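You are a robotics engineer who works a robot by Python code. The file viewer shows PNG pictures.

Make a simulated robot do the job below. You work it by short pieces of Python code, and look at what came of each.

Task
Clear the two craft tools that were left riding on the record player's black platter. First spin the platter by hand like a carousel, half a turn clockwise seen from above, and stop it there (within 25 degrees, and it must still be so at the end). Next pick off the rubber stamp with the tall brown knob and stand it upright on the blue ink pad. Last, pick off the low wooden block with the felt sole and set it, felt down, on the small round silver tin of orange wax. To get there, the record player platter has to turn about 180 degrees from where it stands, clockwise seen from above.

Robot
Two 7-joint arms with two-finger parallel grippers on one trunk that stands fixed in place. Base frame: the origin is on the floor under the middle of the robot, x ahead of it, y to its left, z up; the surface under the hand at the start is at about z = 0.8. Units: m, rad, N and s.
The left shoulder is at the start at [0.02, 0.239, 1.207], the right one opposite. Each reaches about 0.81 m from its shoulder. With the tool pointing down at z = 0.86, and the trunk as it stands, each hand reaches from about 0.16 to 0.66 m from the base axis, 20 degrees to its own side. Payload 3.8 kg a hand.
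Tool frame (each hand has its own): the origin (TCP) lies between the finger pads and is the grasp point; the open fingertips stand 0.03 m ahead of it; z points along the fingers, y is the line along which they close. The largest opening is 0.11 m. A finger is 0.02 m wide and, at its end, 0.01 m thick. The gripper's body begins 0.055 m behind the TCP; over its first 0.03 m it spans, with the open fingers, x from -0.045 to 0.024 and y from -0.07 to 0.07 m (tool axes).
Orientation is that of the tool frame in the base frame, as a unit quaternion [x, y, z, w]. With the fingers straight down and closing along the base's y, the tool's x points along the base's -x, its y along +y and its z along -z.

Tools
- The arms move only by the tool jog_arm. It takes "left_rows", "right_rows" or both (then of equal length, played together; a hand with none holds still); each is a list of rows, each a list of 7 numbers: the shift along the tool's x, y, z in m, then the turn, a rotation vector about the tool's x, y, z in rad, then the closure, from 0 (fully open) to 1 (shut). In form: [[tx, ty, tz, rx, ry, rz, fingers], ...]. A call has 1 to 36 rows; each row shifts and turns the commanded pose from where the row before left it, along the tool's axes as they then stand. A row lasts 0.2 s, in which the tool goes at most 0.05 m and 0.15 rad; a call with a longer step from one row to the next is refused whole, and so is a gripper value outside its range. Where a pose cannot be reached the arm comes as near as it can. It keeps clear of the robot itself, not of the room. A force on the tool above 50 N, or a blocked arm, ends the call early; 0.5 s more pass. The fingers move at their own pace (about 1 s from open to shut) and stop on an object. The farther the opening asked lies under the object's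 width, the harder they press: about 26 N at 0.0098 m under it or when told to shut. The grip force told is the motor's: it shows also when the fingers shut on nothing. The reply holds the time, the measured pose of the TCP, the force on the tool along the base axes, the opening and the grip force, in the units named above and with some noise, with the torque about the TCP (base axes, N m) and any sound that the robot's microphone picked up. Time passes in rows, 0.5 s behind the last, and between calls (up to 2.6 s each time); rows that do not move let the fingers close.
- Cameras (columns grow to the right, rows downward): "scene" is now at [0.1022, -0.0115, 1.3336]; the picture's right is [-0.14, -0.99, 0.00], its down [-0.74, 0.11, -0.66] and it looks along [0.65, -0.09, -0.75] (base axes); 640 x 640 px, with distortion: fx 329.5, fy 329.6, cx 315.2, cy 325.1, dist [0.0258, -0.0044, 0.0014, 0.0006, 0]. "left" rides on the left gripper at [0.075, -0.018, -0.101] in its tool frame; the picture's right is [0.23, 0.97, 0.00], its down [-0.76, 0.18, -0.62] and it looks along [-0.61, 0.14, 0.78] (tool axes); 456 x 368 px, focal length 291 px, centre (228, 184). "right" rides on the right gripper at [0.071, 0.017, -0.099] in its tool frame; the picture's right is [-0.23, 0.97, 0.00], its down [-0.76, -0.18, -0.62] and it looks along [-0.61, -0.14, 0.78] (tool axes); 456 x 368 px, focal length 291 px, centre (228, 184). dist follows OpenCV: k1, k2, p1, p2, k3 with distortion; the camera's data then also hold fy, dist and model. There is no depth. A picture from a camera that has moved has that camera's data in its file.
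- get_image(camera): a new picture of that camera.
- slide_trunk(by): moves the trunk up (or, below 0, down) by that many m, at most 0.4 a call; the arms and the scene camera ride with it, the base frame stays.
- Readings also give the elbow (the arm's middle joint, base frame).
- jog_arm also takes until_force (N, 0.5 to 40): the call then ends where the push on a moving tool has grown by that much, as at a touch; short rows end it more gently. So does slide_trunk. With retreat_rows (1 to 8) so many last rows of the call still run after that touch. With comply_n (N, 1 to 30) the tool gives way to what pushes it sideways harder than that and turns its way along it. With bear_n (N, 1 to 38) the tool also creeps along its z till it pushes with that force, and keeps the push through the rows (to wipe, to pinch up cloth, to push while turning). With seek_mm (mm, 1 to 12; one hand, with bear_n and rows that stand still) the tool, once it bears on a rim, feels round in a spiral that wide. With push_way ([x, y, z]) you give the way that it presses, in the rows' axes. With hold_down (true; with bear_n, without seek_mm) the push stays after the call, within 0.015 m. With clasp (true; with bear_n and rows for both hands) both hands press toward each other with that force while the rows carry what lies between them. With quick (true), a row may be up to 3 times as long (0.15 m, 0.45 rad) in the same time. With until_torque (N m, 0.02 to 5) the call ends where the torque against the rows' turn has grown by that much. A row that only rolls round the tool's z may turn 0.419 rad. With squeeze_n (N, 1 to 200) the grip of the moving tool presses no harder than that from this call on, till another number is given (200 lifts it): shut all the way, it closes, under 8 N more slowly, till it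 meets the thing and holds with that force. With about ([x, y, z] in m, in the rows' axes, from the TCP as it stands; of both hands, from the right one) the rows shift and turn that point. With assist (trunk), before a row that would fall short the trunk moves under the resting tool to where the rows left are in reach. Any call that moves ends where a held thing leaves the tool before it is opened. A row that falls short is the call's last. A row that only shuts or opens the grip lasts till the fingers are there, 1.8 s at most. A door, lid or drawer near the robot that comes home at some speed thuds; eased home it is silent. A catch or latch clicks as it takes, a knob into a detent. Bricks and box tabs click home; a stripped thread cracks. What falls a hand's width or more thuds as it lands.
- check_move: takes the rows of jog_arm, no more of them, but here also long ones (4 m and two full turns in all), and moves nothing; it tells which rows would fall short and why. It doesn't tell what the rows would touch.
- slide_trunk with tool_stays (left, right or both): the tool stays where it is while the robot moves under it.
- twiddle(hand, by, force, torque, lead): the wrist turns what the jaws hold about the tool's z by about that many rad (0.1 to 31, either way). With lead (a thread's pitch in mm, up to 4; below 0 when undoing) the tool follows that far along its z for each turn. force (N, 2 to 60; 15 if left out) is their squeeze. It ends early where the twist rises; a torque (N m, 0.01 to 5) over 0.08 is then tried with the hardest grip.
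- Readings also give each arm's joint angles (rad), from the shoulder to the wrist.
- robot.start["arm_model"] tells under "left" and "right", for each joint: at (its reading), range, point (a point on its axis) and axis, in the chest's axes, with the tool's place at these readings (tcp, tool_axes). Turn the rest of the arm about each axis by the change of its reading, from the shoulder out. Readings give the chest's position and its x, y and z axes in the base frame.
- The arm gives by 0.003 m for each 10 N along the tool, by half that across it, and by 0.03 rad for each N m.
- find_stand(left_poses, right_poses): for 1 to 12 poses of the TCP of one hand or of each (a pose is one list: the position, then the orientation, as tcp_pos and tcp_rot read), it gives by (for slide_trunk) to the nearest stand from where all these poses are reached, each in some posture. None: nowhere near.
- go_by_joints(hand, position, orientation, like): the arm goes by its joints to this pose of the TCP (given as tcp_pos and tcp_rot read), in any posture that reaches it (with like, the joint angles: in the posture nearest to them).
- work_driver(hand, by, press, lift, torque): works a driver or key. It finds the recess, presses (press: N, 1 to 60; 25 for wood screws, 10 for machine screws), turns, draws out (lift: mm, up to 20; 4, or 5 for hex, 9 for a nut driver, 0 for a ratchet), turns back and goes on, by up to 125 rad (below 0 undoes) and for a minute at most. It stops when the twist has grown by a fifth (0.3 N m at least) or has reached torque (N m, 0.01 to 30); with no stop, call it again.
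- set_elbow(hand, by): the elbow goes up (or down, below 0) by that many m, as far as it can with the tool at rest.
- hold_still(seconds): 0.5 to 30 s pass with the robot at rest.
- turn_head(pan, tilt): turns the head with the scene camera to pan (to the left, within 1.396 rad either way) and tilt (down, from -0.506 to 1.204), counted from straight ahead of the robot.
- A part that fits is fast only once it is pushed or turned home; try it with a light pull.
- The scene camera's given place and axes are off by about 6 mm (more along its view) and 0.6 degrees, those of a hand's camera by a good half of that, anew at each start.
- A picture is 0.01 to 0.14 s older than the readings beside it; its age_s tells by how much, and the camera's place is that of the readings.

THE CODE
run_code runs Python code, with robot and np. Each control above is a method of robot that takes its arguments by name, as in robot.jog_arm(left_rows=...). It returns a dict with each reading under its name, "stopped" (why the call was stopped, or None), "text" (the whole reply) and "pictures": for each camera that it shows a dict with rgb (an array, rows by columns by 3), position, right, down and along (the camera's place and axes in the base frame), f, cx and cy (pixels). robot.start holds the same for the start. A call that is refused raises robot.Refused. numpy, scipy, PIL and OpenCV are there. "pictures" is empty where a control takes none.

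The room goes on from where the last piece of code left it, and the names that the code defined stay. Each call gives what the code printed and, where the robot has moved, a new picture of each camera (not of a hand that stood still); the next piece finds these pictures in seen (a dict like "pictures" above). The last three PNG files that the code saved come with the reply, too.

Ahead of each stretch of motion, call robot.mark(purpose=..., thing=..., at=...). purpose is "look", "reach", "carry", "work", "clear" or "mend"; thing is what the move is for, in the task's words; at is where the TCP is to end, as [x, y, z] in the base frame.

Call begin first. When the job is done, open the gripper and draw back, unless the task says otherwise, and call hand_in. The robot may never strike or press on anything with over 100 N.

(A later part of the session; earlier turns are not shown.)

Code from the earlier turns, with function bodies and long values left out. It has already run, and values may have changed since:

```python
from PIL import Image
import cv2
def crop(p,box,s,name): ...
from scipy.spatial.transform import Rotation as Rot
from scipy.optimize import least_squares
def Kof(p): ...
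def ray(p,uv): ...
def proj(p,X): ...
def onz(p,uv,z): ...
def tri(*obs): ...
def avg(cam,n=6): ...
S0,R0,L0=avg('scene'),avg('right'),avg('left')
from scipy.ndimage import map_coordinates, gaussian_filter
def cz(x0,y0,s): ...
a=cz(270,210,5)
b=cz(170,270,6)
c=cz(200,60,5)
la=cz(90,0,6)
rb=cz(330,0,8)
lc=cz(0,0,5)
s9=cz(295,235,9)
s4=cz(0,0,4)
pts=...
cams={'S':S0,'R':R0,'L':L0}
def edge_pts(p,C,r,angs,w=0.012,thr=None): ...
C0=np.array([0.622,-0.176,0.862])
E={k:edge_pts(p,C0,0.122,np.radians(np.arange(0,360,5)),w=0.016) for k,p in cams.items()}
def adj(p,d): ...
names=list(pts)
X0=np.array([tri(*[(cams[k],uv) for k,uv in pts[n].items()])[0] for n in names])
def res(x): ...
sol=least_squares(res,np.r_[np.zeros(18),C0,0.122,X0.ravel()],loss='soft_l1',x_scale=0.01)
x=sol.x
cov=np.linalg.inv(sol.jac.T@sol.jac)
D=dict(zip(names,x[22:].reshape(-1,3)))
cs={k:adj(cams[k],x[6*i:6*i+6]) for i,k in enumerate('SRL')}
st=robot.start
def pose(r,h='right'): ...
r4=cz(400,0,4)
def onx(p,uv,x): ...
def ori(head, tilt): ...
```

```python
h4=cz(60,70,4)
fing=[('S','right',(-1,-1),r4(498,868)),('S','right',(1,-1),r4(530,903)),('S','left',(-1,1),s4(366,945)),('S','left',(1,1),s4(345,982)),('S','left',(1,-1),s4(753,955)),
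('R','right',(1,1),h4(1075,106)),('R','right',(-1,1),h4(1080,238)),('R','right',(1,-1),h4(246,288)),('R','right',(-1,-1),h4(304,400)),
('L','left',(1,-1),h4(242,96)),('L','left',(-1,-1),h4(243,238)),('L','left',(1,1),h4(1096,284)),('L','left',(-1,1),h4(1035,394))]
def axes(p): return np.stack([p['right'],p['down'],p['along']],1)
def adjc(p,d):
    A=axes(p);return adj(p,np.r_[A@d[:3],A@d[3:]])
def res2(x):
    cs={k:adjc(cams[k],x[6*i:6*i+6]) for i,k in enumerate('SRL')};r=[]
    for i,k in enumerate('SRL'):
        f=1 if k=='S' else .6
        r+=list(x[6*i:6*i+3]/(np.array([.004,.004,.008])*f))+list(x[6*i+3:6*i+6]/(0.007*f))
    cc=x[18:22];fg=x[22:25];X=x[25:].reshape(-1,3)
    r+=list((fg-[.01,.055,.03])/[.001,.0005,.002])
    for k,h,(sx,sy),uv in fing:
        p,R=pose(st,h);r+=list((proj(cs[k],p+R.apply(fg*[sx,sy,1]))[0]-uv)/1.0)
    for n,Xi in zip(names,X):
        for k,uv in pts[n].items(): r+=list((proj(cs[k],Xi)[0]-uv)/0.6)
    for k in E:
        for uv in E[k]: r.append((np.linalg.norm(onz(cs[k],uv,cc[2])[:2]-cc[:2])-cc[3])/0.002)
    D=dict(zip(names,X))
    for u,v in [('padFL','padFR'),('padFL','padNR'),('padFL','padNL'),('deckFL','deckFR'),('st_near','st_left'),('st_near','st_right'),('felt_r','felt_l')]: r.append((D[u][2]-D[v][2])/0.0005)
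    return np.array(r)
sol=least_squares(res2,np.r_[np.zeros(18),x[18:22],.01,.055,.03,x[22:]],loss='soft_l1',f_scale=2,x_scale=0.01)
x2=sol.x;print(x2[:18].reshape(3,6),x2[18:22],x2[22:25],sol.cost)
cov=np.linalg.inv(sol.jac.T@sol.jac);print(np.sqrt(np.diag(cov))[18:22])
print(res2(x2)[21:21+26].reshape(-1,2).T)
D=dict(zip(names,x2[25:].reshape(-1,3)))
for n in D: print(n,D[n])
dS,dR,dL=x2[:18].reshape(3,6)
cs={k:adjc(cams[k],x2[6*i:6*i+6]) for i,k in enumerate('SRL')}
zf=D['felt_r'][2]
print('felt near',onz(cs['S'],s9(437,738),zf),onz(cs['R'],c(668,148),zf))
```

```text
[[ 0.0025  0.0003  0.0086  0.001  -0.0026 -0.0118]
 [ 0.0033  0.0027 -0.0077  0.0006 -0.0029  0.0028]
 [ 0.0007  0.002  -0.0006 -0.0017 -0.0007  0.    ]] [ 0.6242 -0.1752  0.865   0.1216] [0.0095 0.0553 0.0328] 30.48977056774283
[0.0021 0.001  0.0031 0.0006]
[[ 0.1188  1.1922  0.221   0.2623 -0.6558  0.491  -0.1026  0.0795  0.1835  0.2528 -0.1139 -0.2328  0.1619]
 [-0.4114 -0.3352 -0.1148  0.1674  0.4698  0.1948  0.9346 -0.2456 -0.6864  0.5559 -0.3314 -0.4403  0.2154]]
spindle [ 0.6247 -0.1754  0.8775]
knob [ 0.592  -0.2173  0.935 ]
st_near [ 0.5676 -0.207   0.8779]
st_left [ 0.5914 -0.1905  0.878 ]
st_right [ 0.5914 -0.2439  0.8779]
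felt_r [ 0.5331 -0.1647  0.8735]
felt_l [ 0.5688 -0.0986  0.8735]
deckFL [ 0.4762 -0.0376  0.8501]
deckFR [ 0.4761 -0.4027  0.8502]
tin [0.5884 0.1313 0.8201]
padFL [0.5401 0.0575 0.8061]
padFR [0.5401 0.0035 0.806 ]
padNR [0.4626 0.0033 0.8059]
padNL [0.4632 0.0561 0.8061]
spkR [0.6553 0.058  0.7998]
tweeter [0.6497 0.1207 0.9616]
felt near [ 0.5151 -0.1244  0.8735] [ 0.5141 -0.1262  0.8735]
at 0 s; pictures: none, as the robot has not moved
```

```python
C=np.array([0.6243,-0.1753,0.865])
TIP=0.0328
def rows_from(p,R,poses,grip):
    rows=[];g=np.broadcast_to(grip,(len(poses),))
    for (q,Q),gi in zip(poses,g):
        rows.append([*map(float,R.inv().apply(q-p)),*map(float,(R.inv()*Q).as_rotvec()),float(gi)]);p,R=q,Q
    return rows
def ease(n,a=0.25):
    t=(np.arange(n)+.5)/n;v=np.minimum(1,np.minimum(t,1-t)/a);return np.cumsum(v)/v.sum()
def bez(ctrl,s):
    ctrl=np.array(ctrl,float);t=np.linspace(0,1,400)
    from scipy.special import comb
    n=len(ctrl)-1;B=sum(comb(n,i)*((1-t)**(n-i)*t**i)[:,None]*ctrl[i] for i in range(n+1))
    l=np.r_[0,np.cumsum(np.linalg.norm(np.diff(B,axis=0),axis=1))];l/=l[-1]
    return np.stack([np.interp(s,l,B[:,k]) for k in range(3)],1)
def path(ctrl,Ra,Rb,n,rs=(0,1)):
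    s=ease(n);Pp=bez(ctrl,s);w=(Ra.inv()*Rb).as_rotvec()
    return [(Pp[i],Ra*Rot.from_rotvec(w*np.clip((s[i]-rs[0])/(rs[1]-rs[0]),0,1))) for i in range(n)]
def boxes(w):
    return {'f1':([-.01,w/2,-.055],[.01,w/2+.015,TIP]),'f2':([-.01,-w/2-.015,-.055],[.01,-w/2,TIP]),'body':([-.045,-.07,-.11],[.026,.07,-.055]),'wrist':([-.05,-.05,-.24],[.05,.05,-.11]),'cam':([.05,-.01,-.15],[.12,.05,-.08])}
def clear(p,R,w,X):
    Y=R.inv().apply(np.atleast_2d(X)-p);o={}
    for k,(lo,hi) in boxes(w).items(): o[k]=np.linalg.norm(np.maximum(0,np.maximum(lo-Y,Y-np.array(hi))),axis=1).min()
    k=min(o,key=o.get);return round(o[k],3),k
def cyl(c,r,z0,z1): return np.array([[c[0]+r*np.cos(t),c[1]+r*np.sin(t),z] for t in np.linspace(0,6.28,24) for z in np.linspace(z0,z1,6)])
def stampcloud(c,z): return np.r_[cyl(c,.027,z,z+.013),cyl(c,.014,z+.013,z+.071)]
def rotC(X,deg): return C+Rot.from_euler('z',deg,degrees=True).apply(X-C)
Rt=ori(28,22);rr=0.105;A0=-82
con=np.array([-0.009,0,TIP])
def tcp_at(ang,dz=0): return C+[rr*np.cos(np.radians(ang)),rr*np.sin(np.radians(ang)),dz]-Rt.apply(con)
stamp0=np.array([0.5915,-0.2172,0.865]);block0=np.array([0.551,-0.1317,0.865])
arm=np.array([[x,y,z] for x in np.linspace(.52,.76,20) for y in (-.35,-.38) for z in (.87,.895)])
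for d in range(0,181,20):
    p=tcp_at(A0-d);print(d,p,clear(p,Rt,0,stampcloud(rotC(stamp0,-d),.865)),clear(p,Rt,0,cyl(rotC(block0,-d),.038,.865,.905)),clear(p,Rt,0,arm))
p0,R0_=pose(st)
pre=tcp_at(A0,0.025)
ps=path([p0,p0+[.09,-.01,-.02],pre+[0,0,.12],pre],R0_,Rt,26)
rows1=rows_from(p0,R0_,ps,np.clip(np.arange(1,27)/18,0,1))
print(np.abs(np.linalg.norm(np.array(rows1)[:,3:6],axis=1)).max())
print(robot.check_move(right_rows=rows1)['text'])
ext=[(tcp_at(A0-d),Rt) for d in (0,60,120,180)]+[(np.array([0.657,-0.133,0.922]),ori(20,30)),(np.array([0.5015,0.03,0.863]),ori(30,30)),(np.array([0.69,-0.2226,0.90]),ori(25,33)),(np.array([0.582,0.127,0.857]),ori(30,33))]
print(robot.check_move(right_rows=rows_from(p0,R0_,ps+ext,1))['text'])
for q,Q in ext: print(np.linalg.norm(q+Q.apply([0,0,-.19])-[0.02,-0.24,1.2076]))
print(robot.find_stand(right_poses=[[*map(float,q),*map(float,Q.as_quat())] for q,Q in ext])['text'])
```

```text
0 [ 0.6354 -0.2811  0.8988] (np.float64(0.013), 'body') (np.float64(0.078), 'body') (np.float64(0.038), 'body')
20 [ 0.599  -0.2799  0.8988] (np.float64(0.023), 'body') (np.float64(0.088), 'body') (np.float64(0.038), 'body')
40 [ 0.5652 -0.2662  0.8988] (np.float64(0.03), 'f2') (np.float64(0.102), 'body') (np.float64(0.038), 'body')
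60 [ 0.5381 -0.2418  0.8988] (np.float64(0.028), 'f2') (np.float64(0.111), 'f2') (np.float64(0.042), 'body')
80 [ 0.521  -0.2096  0.8988] (np.float64(0.03), 'f2') (np.float64(0.114), 'f2') (np.float64(0.066), 'body')
100 [ 0.5159 -0.1735  0.8988] (np.float64(0.034), 'f2') (np.float64(0.115), 'f1') (np.float64(0.097), 'body')
120 [ 0.5235 -0.1378  0.8988] (np.float64(0.03), 'f1') (np.float64(0.112), 'f1') (np.float64(0.128), 'body')
140 [ 0.5428 -0.1069  0.8988] (np.float64(0.028), 'f1') (np.float64(0.107), 'body') (np.float64(0.157), 'body')
160 [ 0.5715 -0.0844  0.8988] (np.float64(0.03), 'f1') (np.float64(0.091), 'body') (np.float64(0.179), 'body')
180 [ 0.6062 -0.0732  0.8988] (np.float64(0.022), 'body') (np.float64(0.082), 'body') (np.float64(0.19), 'body')
0.13614664351897024
every row is in reach
every row is in reach
0.5731553248645211
0.47547259161456135
0.46526573378455743
0.5561502150816676
0.5658737381877278
0.4912319018142204
0.5955626105737004
0.5992588485802388
by: None
at 0 s; pictures: scene
```

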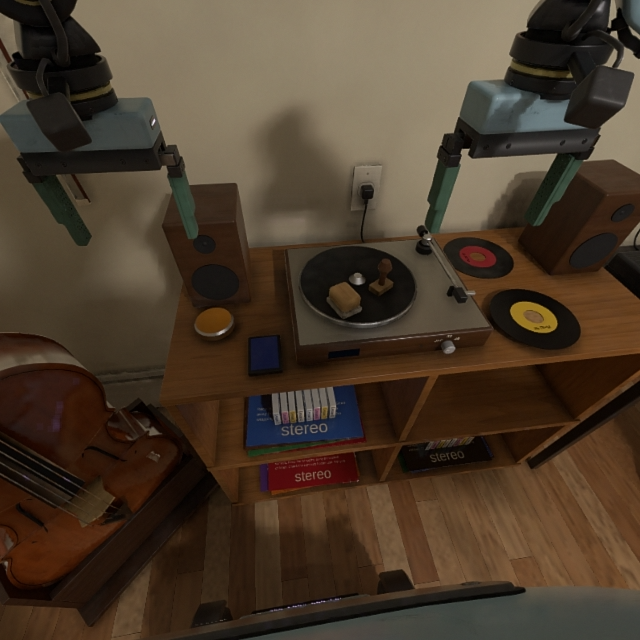

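```python
for q,Q in ext:
    print(q,robot.find_stand(right_poses=[[*map(float,q),*map(float,Q.as_quat())]])['text'])
for hd in (28,35,42):
  for tl in (18,22):
    for A0 in (-85,-78,-70):
        Rt=ori(hd,tl)
        cl=[clear(tcp_at(A0-d),Rt,0,stampcloud(rotC(stamp0,-d),.865))[0] for d in range(0,181,15)]
        print(hd,tl,A0,cl[0],min(cl),cl[-1],[round(np.linalg.norm(tcp_at(A0-d)+Rt.apply([0,0,-.19])-[0.02,-0.24,1.2076]),3) for d in (0,180)])
```

```text
[ 0.6354 -0.2811  0.8988] by: -0.1
[ 0.5381 -0.2418  0.8988] by: 0.0
[ 0.5235 -0.1378  0.8988] by: 0.0
[ 0.6062 -0.0732  0.8988] by: -0.1
[ 0.657 -0.133  0.922] by: -0.1
[0.5015 0.03   0.863 ] by: 0.0
[ 0.69   -0.2226  0.9   ] by: -0.1
[0.582 0.127 0.857] by: None
28 18 -85 0.014 0.014 0.019 [np.float64(0.579), np.float64(0.574)]
28 18 -78 0.011 0.011 0.023 [np.float64(0.591), np.float64(0.562)]
28 18 -70 0.007 0.007 0.029 [np.float64(0.604), np.float64(0.548)]
28 22 -85 0.014 0.014 0.02 [np.float64(0.568), np.float64(0.561)]
28 22 -78 0.01 0.01 0.025 [np.float64(0.58), np.float64(0.549)]
28 22 -70 0.006 0.006 0.033 [np.float64(0.593), np.float64(0.535)]
35 18 -85 0.017 0.016 0.016 [np.float64(0.583), np.float64(0.577)]
35 18 -78 0.014 0.014 0.02 [np.float64(0.595), np.float64(0.564)]
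35 18 -70 0.011 0.011 0.025 [np.float64(0.608), np.float64(0.55)]
35 22 -85 0.018 0.016 0.016 [np.float64(0.574), np.float64(0.564)]
35 22 -78 0.014 0.014 0.022 [np.float64(0.586), np.float64(0.552)]
35 22 -70 0.011 0.011 0.028 [np.float64(0.599), np.float64(0.538)]
42 18 -85 0.019 0.013 0.013 [np.float64(0.588), np.float64(0.58)]
42 18 -78 0.017 0.017 0.017 [np.float64(0.6), np.float64(0.567)]
42 18 -70 0.015 0.015 0.023 [np.float64(0.614), np.float64(0.553)]
42 22 -85 0.021 0.013 0.013 [np.float64(0.58), np.float64(0.568)]
42 22 -78 0.018 0.018 0.018 [np.float64(0.592), np.float64(0.556)]
42 22 -70 0.016 0.016 0.025 [np.float64(0.605), np.float64(0.541)]
at 0 s; pictures: scene
```

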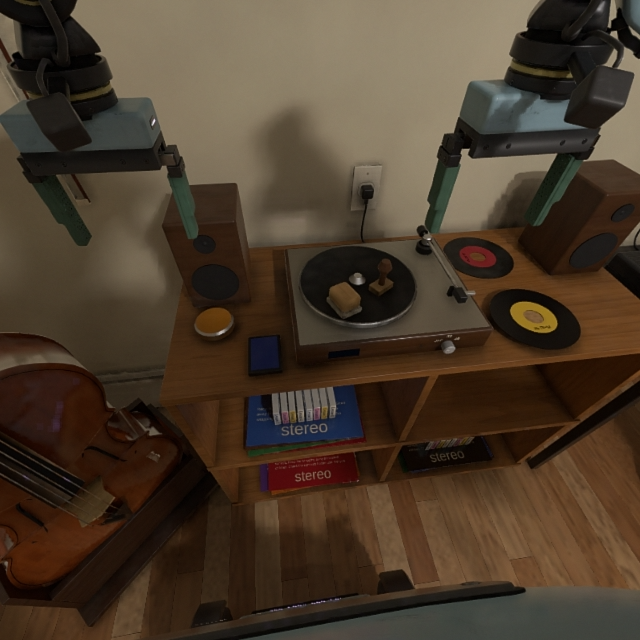

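```python
AM=st['arm_model']
def fk(q,h='right'):
    m=AM[h];Rm=np.eye(3);t=np.zeros(3);pp=[]
    for i in range(7):
        pt=np.array(m['point'][i]);ax=np.array(m['axis'][i]);ax=ax/np.linalg.norm(ax)
        pp.append(Rm@pt+t)
        Ri=Rot.from_rotvec(ax*(q[i]-m['at'][i])).as_matrix()
        t=t+Rm@(pt-Ri@pt);Rm=Rm@Ri
    return Rm@np.array(m['tcp'])+t,Rot.from_matrix(Rm@np.array(m['tool_axes']).T),np.array(pp)
def ik(p,R,cz_=1.2076,h='right',q0=None):
    m=AM[h];rg=np.array(m['range']);q0=np.array(m['at']) if q0 is None else np.array(q0)
    ch=np.array([0,-0.0012,cz_])
    def f(q):
        a_,b_,_=fk(q,h);return np.r_[(a_+ch-p)*100,(b_.inv()*R).as_rotvec()*20,0.02*(q-q0)]
    s=least_squares(f,q0,bounds=(rg[:,0],rg[:,1]));return s.x,np.linalg.norm(s.fun[:6]),fk(s.x,h)[2]+ch
qg=np.array(AM['right']['at']);qg[6]=0.5
for zc in (1.2076,1.1076):
    for q,Q in ext:
        j,e,pp=ik(q,Q,zc,q0=qg);print(zc,q,j.round(2),round(e,3),pp[3])
for hd in (20,30,40,50):
    print(hd,[(tl,robot.find_stand(right_poses=[[0.582,0.127,0.857,*map(float,ori(hd,tl).as_quat())]])['text']) for tl in (25,30,35,40,45,50)])
```

```text
1.2076 [ 0.6354 -0.2811  0.8988] [ 1.22  0.6  -1.32  1.   -1.79  1.07 -0.12] 0.0 [ 0.2883 -0.3971  1.1172]
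1.2076 [ 0.5381 -0.2418  0.8988] [ 1.13  0.82 -1.34  1.6  -1.98  1.11  0.29] 0.0 [ 0.2402 -0.4567  1.1109]
1.2076 [ 0.5235 -0.1378  0.8988] [ 1.14  0.63 -1.38  1.65 -2.12  1.2   0.55] 0.0 [ 0.2755 -0.4051  1.0967]
1.2076 [ 0.6062 -0.0732  0.8988] [ 1.25  0.29 -1.43  1.13 -2.01  1.12  0.37] 0.0 [ 0.322  -0.3046  1.1105]
1.2076 [ 0.657 -0.133  0.922] [ 1.26  0.37 -1.39  1.05 -2.04  1.    0.39] 0.0 [ 0.3187 -0.3279  1.1187]
1.2076 [0.5015 0.03   0.863 ] [ 1.07  0.25 -1.47  1.52 -2.43  1.14  0.82] 0.0 [ 0.3022 -0.2911  1.0573]
1.2076 [ 0.69   -0.2226  0.9   ] [ 1.23  0.41 -1.32  0.78 -1.81  0.85 -0.11] 0.0 [ 0.3116 -0.3422  1.1109]
1.2076 [0.582 0.127 0.857] [ 1.19 -0.2  -1.57  0.74 -2.21  0.85  0.61] 0.0 [ 0.3076 -0.1477  1.091 ]
1.1076 [ 0.6354 -0.2811  0.8988] [ 1.36  0.65 -1.28  1.11 -1.77  1.26 -0.06] 0.0 [ 0.2902 -0.4118  1.0598]
1.1076 [ 0.5381 -0.2418  0.8988] [ 1.28  0.86 -1.27  1.68 -1.86  1.31  0.31] 0.0 [ 0.2455 -0.465   1.0498]
1.1076 [ 0.5235 -0.1378  0.8988] [ 1.3   0.65 -1.3   1.73 -1.97  1.37  0.56] 0.0 [ 0.2863 -0.412   1.0417]
1.1076 [ 0.6062 -0.0732  0.8988] [ 1.39  0.33 -1.37  1.23 -1.93  1.29  0.4 ] 0.0 [ 0.3307 -0.3161  1.0574]
1.1076 [ 0.657 -0.133  0.922] [ 1.41  0.4  -1.34  1.15 -1.97  1.18  0.4 ] 0.0 [ 0.3252 -0.3392  1.065 ]
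1.1076 [0.5015 0.03   0.863 ] [ 1.24  0.28 -1.4   1.65 -2.27  1.31  0.84] 0.0 [ 0.3223 -0.2998  1.0081]
1.1076 [ 0.69   -0.2226  0.9   ] [ 1.36  0.48 -1.29  0.95 -1.83  1.04 -0.01] 0.0 [ 0.3139 -0.3649  1.0542]
1.1076 [0.582 0.127 0.857] [ 1.34 -0.11 -1.49  0.98 -2.17  1.05  0.66] 0.0 [ 0.3289 -0.1744  1.036 ]
20 [(25, 'by: None'), (30, 'by: None'), (35, 'by: None'), (40, 'by: 0.0'), (45, 'by: 0.0'), (50, 'by: 0.0')]
30 [(25, 'by: None'), (30, 'by: None'), (35, 'by: None'), (40, 'by: 0.0'), (45, 'by: 0.0'), (50, 'by: 0.0')]
40 [(25, 'by: None'), (30, 'by: -0.3'), (35, 'by: -0.3'), (40, 'by: -0.3'), (45, 'by: -0.3'), (50, 'by: -0.3')]
50 [(25, 'by: None'), (30, 'by: -0.2'), (35, 'by: -0.2'), (40, 'by: -0.2'), (45, 'by: -0.2'), (50, 'by: -0.2')]
at 0 s; pictures: scene
```

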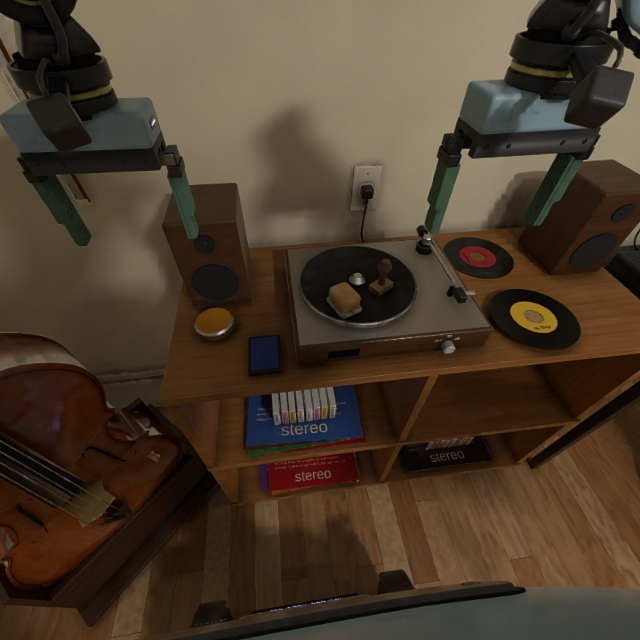

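```python
Rt=ori(35,22);rr=0.107;A0=-84
pre=tcp_at(A0,0.018)
ps=path([p0,p0+[.10,-.015,-.02],pre+[0,0,.13],pre],R0_,Rt,25)
rows1=rows_from(p0,R0_,ps,np.clip(np.arange(1,26)/18,0,1))
print(np.linalg.norm(np.array(rows1)[:,3:6],axis=1).max(),min(clear(q,Q,0.11*(1-r[6]),stampcloud(stamp0,.865)) for (q,Q),r in zip(ps,rows1)))
ck=robot.check_move(right_rows=rows1)['text'];print(ck)
if 'every row' in ck:
    robot.mark(purpose='reach',thing="record player's black platter",at=[float(v) for v in tcp_at(A0)])
    r=robot.jog_arm(right_rows=rows1);print(r['text']);print(pre,Rt.as_quat())
```

```text
0.13541274381575927 (np.float64(0.034), 'body')
every row is in reach
time_s: 5.5
left_tcp_pos: [0.4638, 0.1442, 1.1346]
left_tcp_rot: [0.0, 1.0, 0.0, 0.0]
left_wrist_force: [-0.4, -0.4, -0.8]
left_torque: [0.04, -0.01, 0.03]
left_gripper_width: 0.1098
left_gripper_force: 0.0
left_joint angles: [1.785, 0.569, -1.51, 1.623, -1.379, 1.737, -2.065]
left_elbow: [0.3016, 0.389, 1.2719]
right_tcp_pos: [0.6325, -0.2827, 0.9158]
right_tcp_rot: [0.936, 0.296, 0.183, -0.059]
right_wrist_force: [0.3, 0.8, -0.2]
right_torque: [0.0, 0.01, 0.01]
right_gripper_width: 0.0002
right_gripper_force: 19.4
right_joint angles: [1.314, 0.63, -1.461, 1.002, -1.618, 1.051, -0.276]
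right_elbow: [0.2915, -0.404, 1.1389]
right joints allow a turn about the tool's z of: [3.316, -2.618]
trunk travel left (down, up): [-0.304, 0.266]
chest position: [0.0001, -0.0012, 1.2072]
chest axes: [[1.0, 0.0, 0.0], [0.0, 1.0, 0.0], [0.0, 0.0, 1.0]]
head pan, tilt: [-0.141, 0.852]
[ 0.6323 -0.284   0.9168] [ 0.9362  0.2952  0.182  -0.0574]
at 5 s; pictures: scene, right
```

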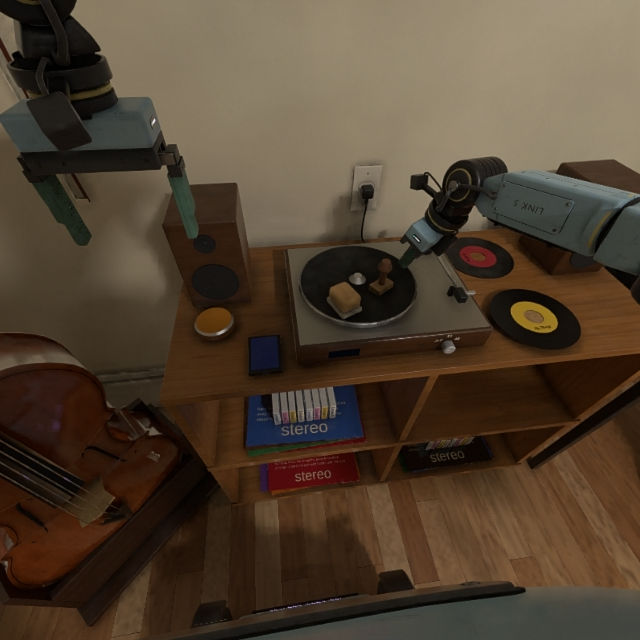

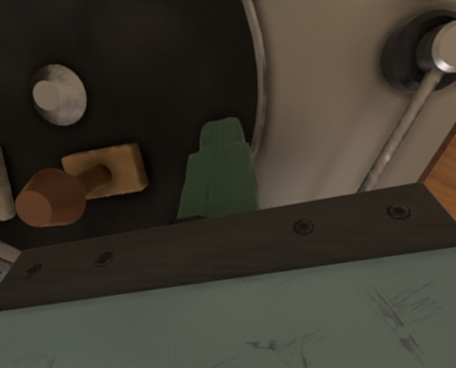

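```python
R1=avg('right',4);R1c=adjc(R1,dR)
def overlay(p,sets,box,s,name):
    im=Image.fromarray(p['rgb']).crop(box);im=im.resize((im.width*s,im.height*s),Image.BICUBIC)
    A=(255*(np.array(im)/255.)**0.65).astype(np.uint8).copy()
    for X,col in sets:
        for u,v in proj(p,np.array(X,float)):
            cv2.circle(A,(int((u-box[0])*s),int((v-box[1])*s)),2,col,-1)
    Image.fromarray(A).save(name)
def circ(c,r,n=72): return np.array([np.array(c)+[r*np.cos(t),r*np.sin(t),0] for t in np.linspace(0,2*np.pi,n,endpoint=False)])
overlay(R1c,[(circ(C,.1216),(255,0,0)),([D[k] for k in ['spindle','knob','st_near','st_left','st_right']],(0,255,255)),(circ(C,.017,20),(255,255,0)),([tcp_at(A0)+Rt.apply(con)],(255,0,255))],(0,0,300,260),4,'a.png')
```

```text
at 5 s; pictures: a.png
```

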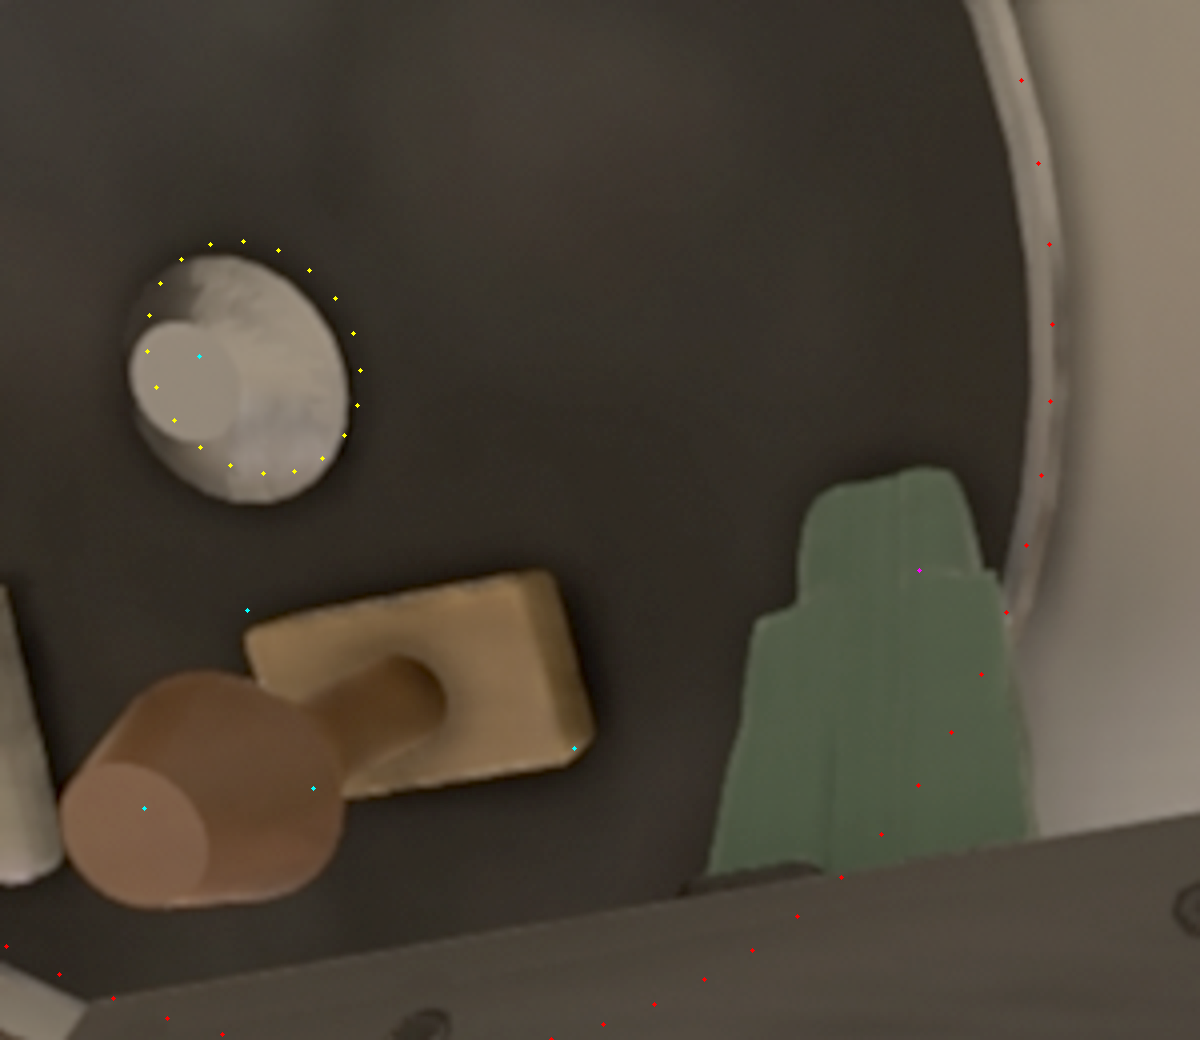

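```python
cams['R1']=R1;own={'S':0,'R':1,'L':2,'R1':1}
pts['spindle']['R1']=s4(186,381);pts['knob']['R1']=s4(135,835);pts['st_left']['R1']=s4(243,631);pts['st_right']['R1']=s4(567,765)
pts['st_far']={'R1':s4(516,575),'R':c(349,540)};del pts['st_far']
E['R1']=np.array([s4(*v) for v in [(966,5),(995,80),(1013,160),(1025,240),(1030,320),(1029,400),(1023,480),(1012,555),(85,1003),(10,965)]])
def res3(x):
    ds=x[:18].reshape(3,6);cs={k:adjc(cams[k],ds[own[k]]) for k in cams};r=[]
    for i in range(3):
        f=1 if i==0 else .6
        r+=list(ds[i,:3]/(np.array([.004,.004,.008])*f))+list(ds[i,3:]/(0.007*f))
    cc=x[18:22];fg=x[22:25];X=x[25:].reshape(-1,3)
    r+=list((fg-[.01,.055,.03])/[.001,.0005,.002])
    for k,h,(sx,sy),uv in fing:
        p,R=pose(st,h);r+=list((proj(cs[k],p+R.apply(fg*[sx,sy,1]))[0]-uv)/1.0)
    for n,Xi in zip(names,X):
        for k,uv in pts[n].items(): r+=list((proj(cs[k],Xi)[0]-uv)/(0.6 if len(k)==1 else 1.2))
    for k in E:
        for uv in E[k]: r.append((np.linalg.norm(onz(cs[k],uv,cc[2])[:2]-cc[:2])-cc[3])/0.002)
    D=dict(zip(names,X))
    for u,v in [('padFL','padFR'),('padFL','padNR'),('padFL','padNL'),('deckFL','deckFR'),('st_near','st_left'),('st_near','st_right'),('felt_r','felt_l')]: r.append((D[u][2]-D[v][2])/0.0005)
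    return np.array(r)
sol=least_squares(res3,x2,loss='soft_l1',f_scale=2,x_scale=0.01)
x3=sol.x;print(x3[:18].reshape(3,6),x3[18:22],x3[22:25],sol.cost)
D=dict(zip(names,x3[25:].reshape(-1,3)))
for n in D: print(n,D[n])
dS,dR,dL=x3[:18].reshape(3,6)
cs={k:adjc(cams[k],x3[:18].reshape(3,6)[own[k]]) for k in cams}
```

```text
[[ 0.0024  0.0011  0.0092  0.0006 -0.0023 -0.0115]
 [ 0.0032  0.0024 -0.0076  0.0034 -0.0022  0.0031]
 [ 0.0008  0.0017 -0.0004  0.0009 -0.0015  0.0007]] [ 0.6217 -0.1746  0.8657  0.121 ] [0.0095 0.0556 0.0342] 32.66075773273738
spindle [ 0.6218 -0.1749  0.8788]
knob [ 0.5897 -0.2169  0.9354]
st_near [ 0.5657 -0.2065  0.8782]
st_left [ 0.5891 -0.1903  0.8782]
st_right [ 0.5894 -0.2433  0.8782]
felt_r [ 0.5314 -0.1643  0.8737]
felt_l [ 0.5671 -0.0985  0.8737]
deckFL [ 0.4746 -0.0375  0.8506]
deckFR [ 0.4744 -0.4015  0.8507]
tin [0.5867 0.1308 0.8204]
padFL [0.5382 0.0573 0.8068]
padFR [0.5382 0.0034 0.8068]
padNR [0.4608 0.0033 0.8067]
padNL [0.4616 0.0559 0.8068]
spkR [0.653  0.0576 0.8004]
tweeter [0.6483 0.1203 0.9612]
at 5 s; pictures: none, as the robot has not moved
```

```python
C=np.array([0.6218,-0.1747,0.8657]);TIP=0.0335
def show(r,h='right'):
    print('t',r['time_s'],'stopped',r['stopped'])
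    for l in r['text'].split('\n'):
        if not l.startswith(('left' if h=='right' else 'right','chest axes','head','trunk','time')): print(l)
p,R=pose(r);tg=tcp_at(A0)
zs=p[2]-np.cumsum([.003,.004,.003,.002]+[.001]*11)
ps=[(np.r_[p[:2]+(tg[:2]-p[:2])*min(1,(i+1)/3),z],Rt) for i,z in enumerate(zs)]
robot.mark(purpose='reach',thing="record player's black platter",at=[float(v) for v in tg])
r=robot.jog_arm(right_rows=rows_from(p,R,ps,1),until_force=2.5);show(r);print(tg)
```

```text
t 7.8 stopped stopped in row 9 (right hand): the force on the tool changed by as much as was asked; the commanded pose now lies on the row's line, as far along as the tool got
right_tcp_pos: [0.6303, -0.2845, 0.9011]
right_tcp_rot: [0.936, 0.296, 0.183, -0.058]
right_wrist_force: [-0.5, 0.2, 0.2]
right_torque: [0.04, -0.02, -0.02]
right_gripper_width: 0.0002
right_gripper_force: 18.8
right_joint angles: [1.292, 0.627, -1.464, 0.995, -1.623, 1.026, -0.283]
right_elbow: [0.2859, -0.4026, 1.1354]
right joints allow a turn about the tool's z of: [3.316, -2.618]
chest position: [0.0, -0.0012, 1.2072]
stopped in row 9 (right hand): the force on the tool changed by as much as was asked; the commanded pose now lies on the row's line, as far along as the tool got
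[ 0.6298 -0.2834  0.8995]
at 8 s; pictures: scene, right
```

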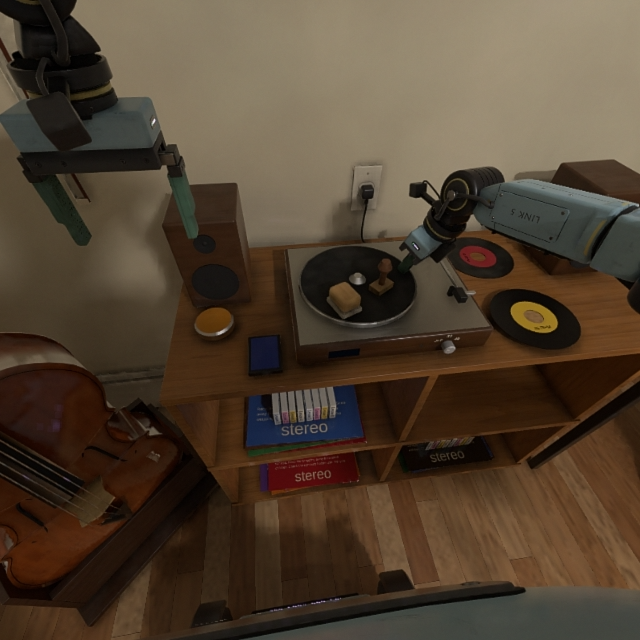

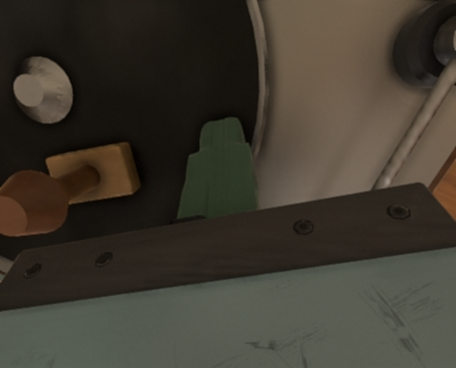

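```python
p,R=pose(r);cp=p+Rt.apply(con);v=cp-C
rr=np.hypot(*v[:2]);A0=np.degrees(np.arctan2(v[1],v[0]));zt=p[2];print(rr,A0)
def tz(ang,z): q=tcp_at(ang);q[2]=z;return q
print('clearance if it slips',[clear(tz(A0-d,zt),Rt,0,stampcloud(D['knob'],.865)) for d in (0,10,20,30,40)])
angs=np.r_[0,0,0,40*ease(9,0.3)]
ps=[(tz(A0-d,zt),Rt) for d in angs]
down=[float(v) for v in Rt.inv().apply([0,0,-1])]
robot.mark(purpose='work',thing="record player's black platter",at=[float(v) for v in tz(A0-180,zt)])
r=robot.jog_arm(right_rows=rows_from(p,Rt,ps,1),bear_n=4,push_way=down);show(r);print(ps[-1][0])
```

```text
0.10817649475326932 -83.77524314971623
clearance if it slips [(np.float64(0.02), 'body'), (np.float64(0.025), 'body'), (np.float64(0.016), 'f2'), (np.float64(0.008), 'f2'), (np.float64(0.007), 'f2')]
t 10.5 stopped None
right_tcp_pos: [0.5577, -0.2657, 0.9012]
right_tcp_rot: [0.935, 0.297, 0.184, -0.058]
right_wrist_force: [1.1, 1.3, 4.9]
right_torque: [0.03, -0.02, -0.02]
right_gripper_width: 0.0002
right_gripper_force: 19.0
right_joint angles: [1.264, 0.836, -1.506, 1.464, -1.77, 0.998, 0.03]
right_elbow: [0.247, -0.4604, 1.1362]
right joints allow a turn about the tool's z of: [2.967, -2.967]
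chest position: [-0.0002, -0.001, 1.2072]
[ 0.5584 -0.2669  0.9011]
at 11 s; pictures: scene, right
```

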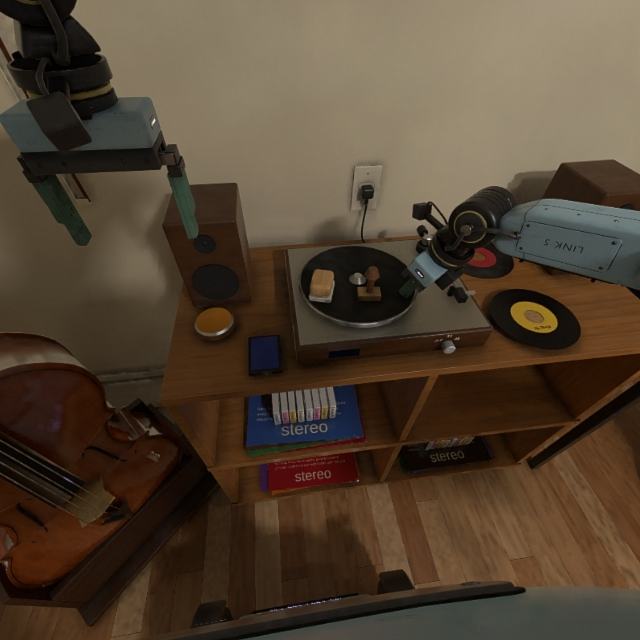

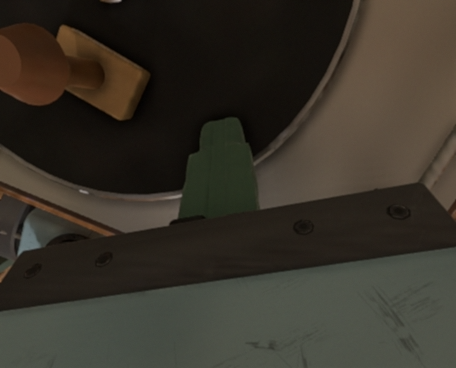

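```python
D['felt_n']=onz(cs['S'],s9(437,738),D['felt_r'][2])
keys=['knob','st_near','st_left','st_right','felt_r','felt_l','felt_n']
def model(deg): return np.array([rotC(D[k],-deg) for k in keys])
Sx=adjc(avg('scene',4),dS);Rx=adjc(avg('right',3),dR)
overlay(Sx,[(model(40),(0,255,255)),(circ(C,.121),(255,0,0))],(295,235,425,340),8,'a.png')
overlay(Rx,[(model(40),(0,255,255)),(model(35),(255,255,0)),(circ(C,.121),(255,0,0))],(0,0,380,230),3,'b.png')
```

```text
at 11 s; pictures: a.png, b.png
```

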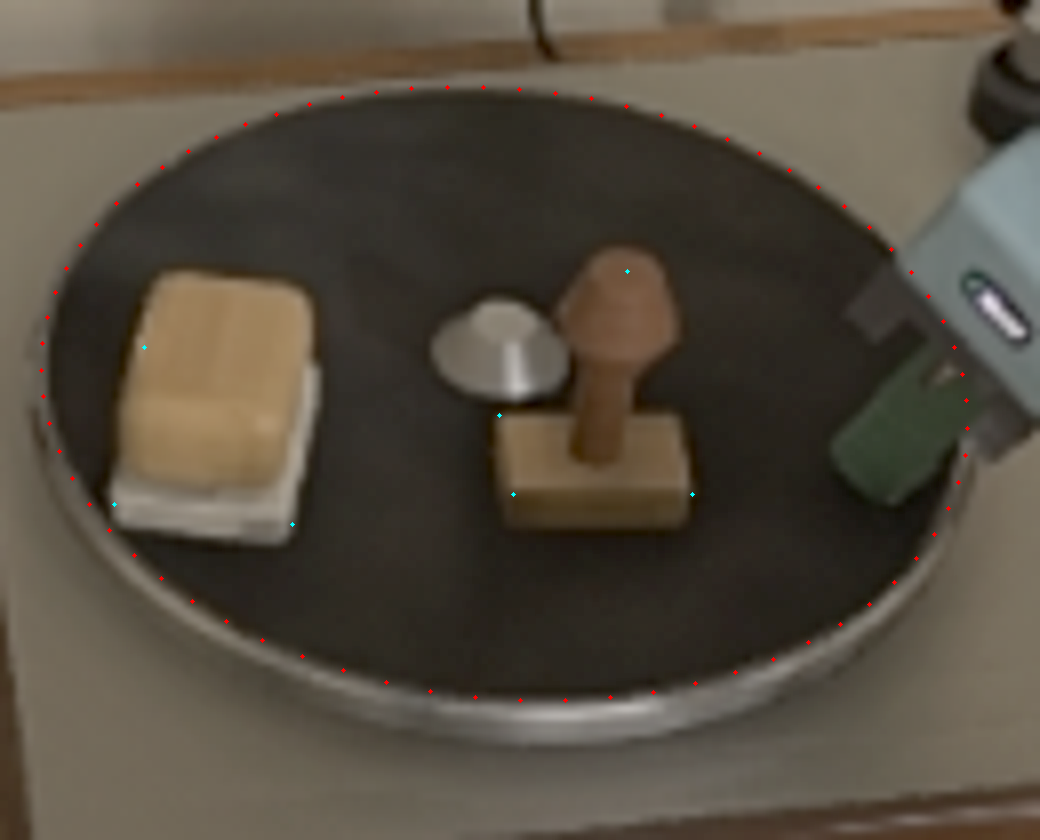

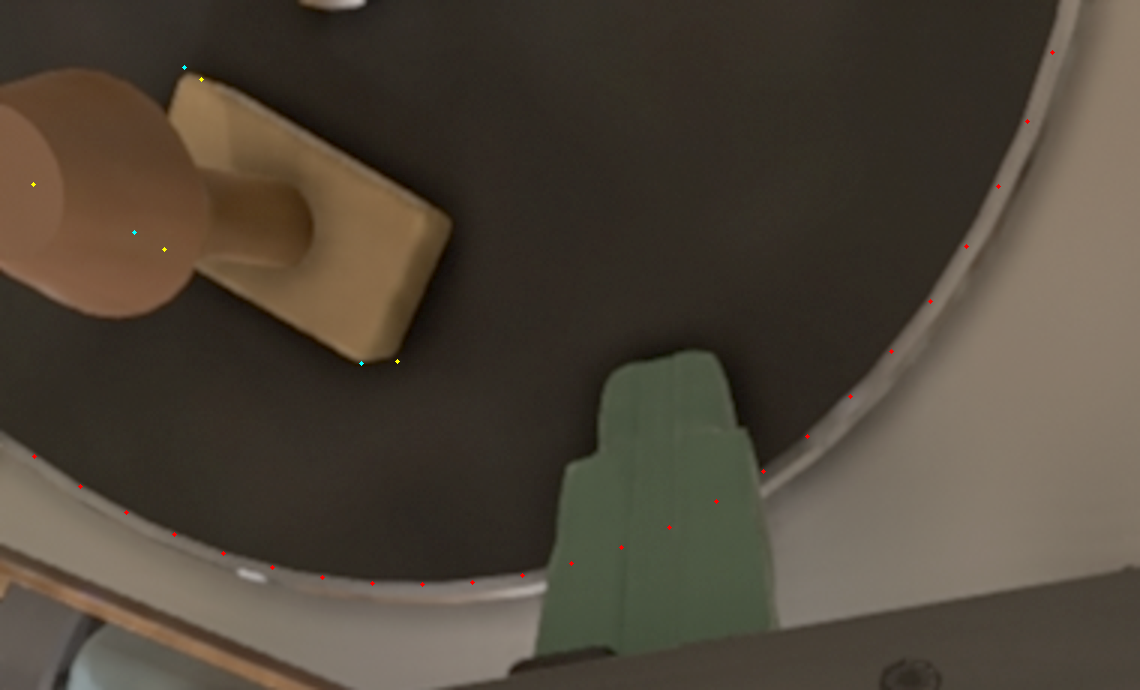

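```python
pc=ps[-1][0]
angs=40+140*ease(26,0.22)
ps=[(tz(A0-d,zt),Rt) for d in angs]
rows=rows_from(pc,Rt,ps,1)
ck=robot.check_move(right_rows=rows)['text'];print(ck)
if 'every row' in ck:
    robot.mark(purpose='work',thing="record player's black platter",at=[float(v) for v in ps[-1][0]])
    r=robot.jog_arm(right_rows=rows,bear_n=4,push_way=down);show(r);print(ps[-1][0])
    S2=avg('scene',4);R2=avg('right',3);Sx=adjc(S2,dS);Rx=adjc(R2,dR)
    overlay(Sx,[(model(180),(0,255,255)),(circ(C,.121),(255,0,0)),([D['deckFL'],D['deckFR']],(0,255,0))],(270,200,500,360),5,'a.png')
    overlay(Rx,[(model(180),(0,255,255)),(circ(C,.121),(255,0,0))],(76,0,456,230),3,'b.png')
```

```text
every row is in reach
t 16.0 stopped None
right_tcp_pos: [0.6059, -0.0691, 0.9024]
right_tcp_rot: [0.936, 0.296, 0.182, -0.057]
right_wrist_force: [-0.1, 0.6, 4.0]
right_torque: [0.02, 0.01, 0.0]
right_gripper_width: 0.0002
right_gripper_force: 18.4
right_joint angles: [1.285, 0.298, -1.482, 1.112, -1.902, 1.075, 0.229]
right_elbow: [0.3267, -0.3048, 1.1184]
right joints allow a turn about the tool's z of: [3.142, -3.142]
chest position: [-0.0002, -0.001, 1.2072]
[ 0.6068 -0.0694  0.9011]
at 16 s; pictures: scene, right, a.png, b.png
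```

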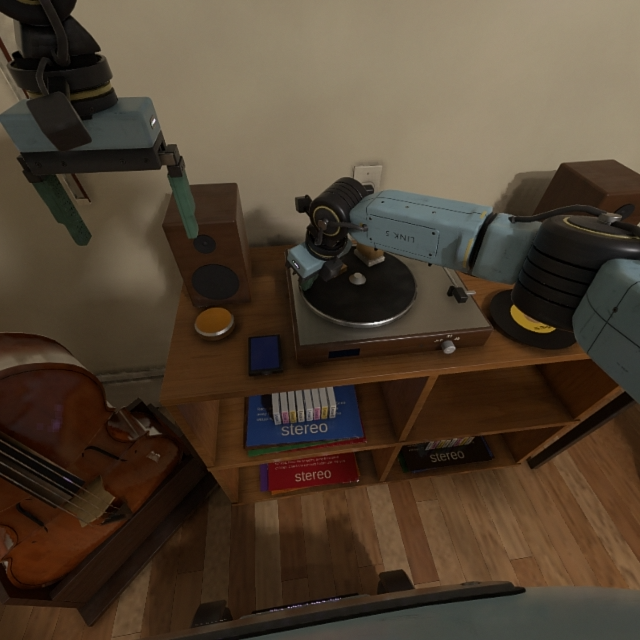

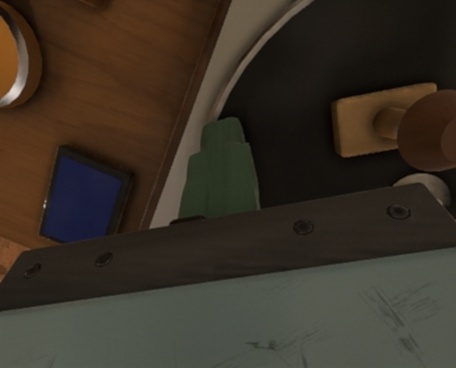

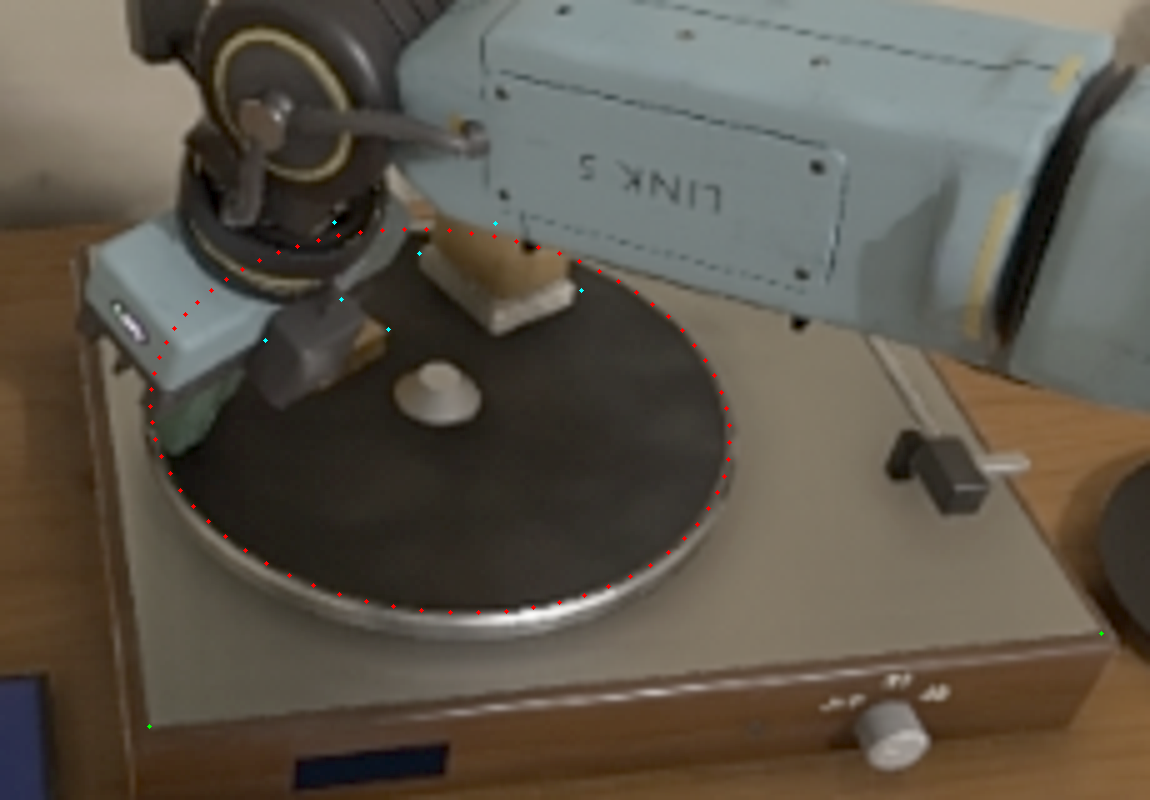

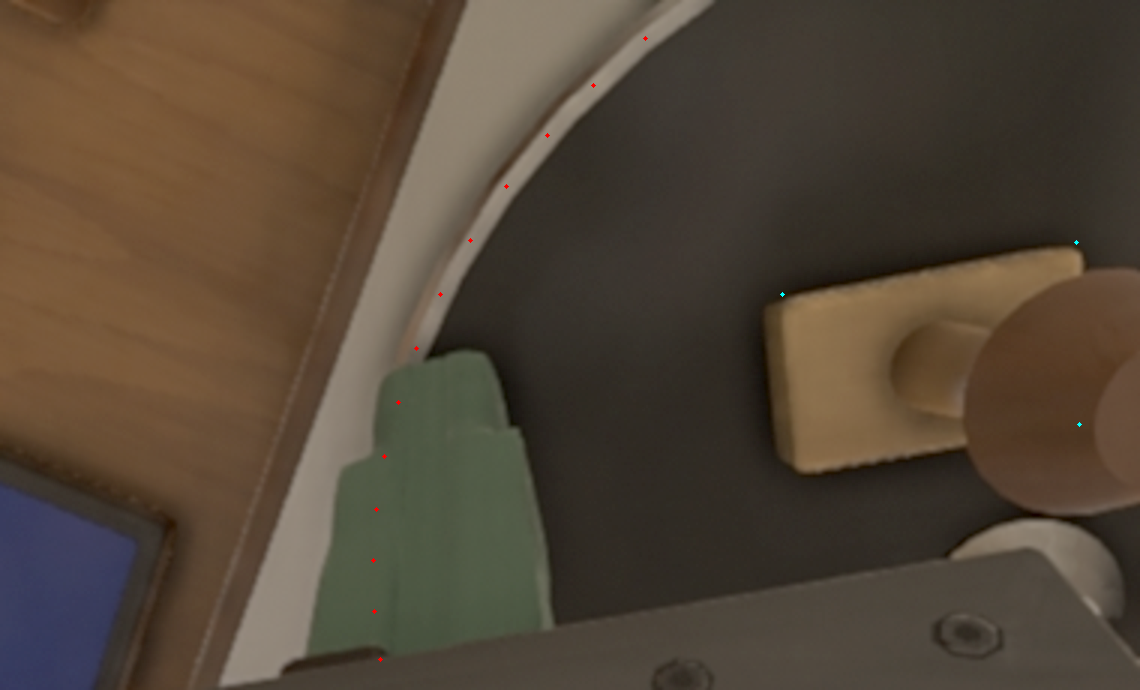

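```python
crop(S0,(0,310,240,630),4,'a.png');crop(L0,(256,0,456,180),5,'b.png')
Rx=adjc(R2,dR);q3=cz(76,0,3)
zz=D['st_near'][2]+0.0005
cn=[onz(Rx,q3(*v),zz) for v in [(783,298),(1083,246),(798,474)]]
print(cn,(cn[1]+cn[2])/2,rotC(D['knob'],-180))
d=cn[0]-cn[1];print('long side heading',np.degrees(np.arctan2(d[1],d[0])))
R1c=adjc(R1,dR);d=onz(R1c,s4(243,631),zz)-onz(R1c,s4(516,572),zz);print('before',np.degrees(np.arctan2(d[1],d[0])))
print('pad',[onz(Rx,uv,0.807) for uv in [(60.5,152),(121,180.5),(41.5,235)]])
```

```text
[array([ 0.6537, -0.1064,  0.8787]), array([ 0.6777, -0.1439,  0.8787]), array([ 0.6295, -0.1224,  0.8787])] [ 0.6536 -0.1332  0.8787] [ 0.6539 -0.1325  0.9354]
long side heading 122.60797802962516
before 125.05208088989797
pad [array([0.5393, 0.058 , 0.807 ]), array([0.5369, 0.0044, 0.807 ]), array([0.4571, 0.0578, 0.807 ])]
at 16 s; pictures: a.png, b.png
```

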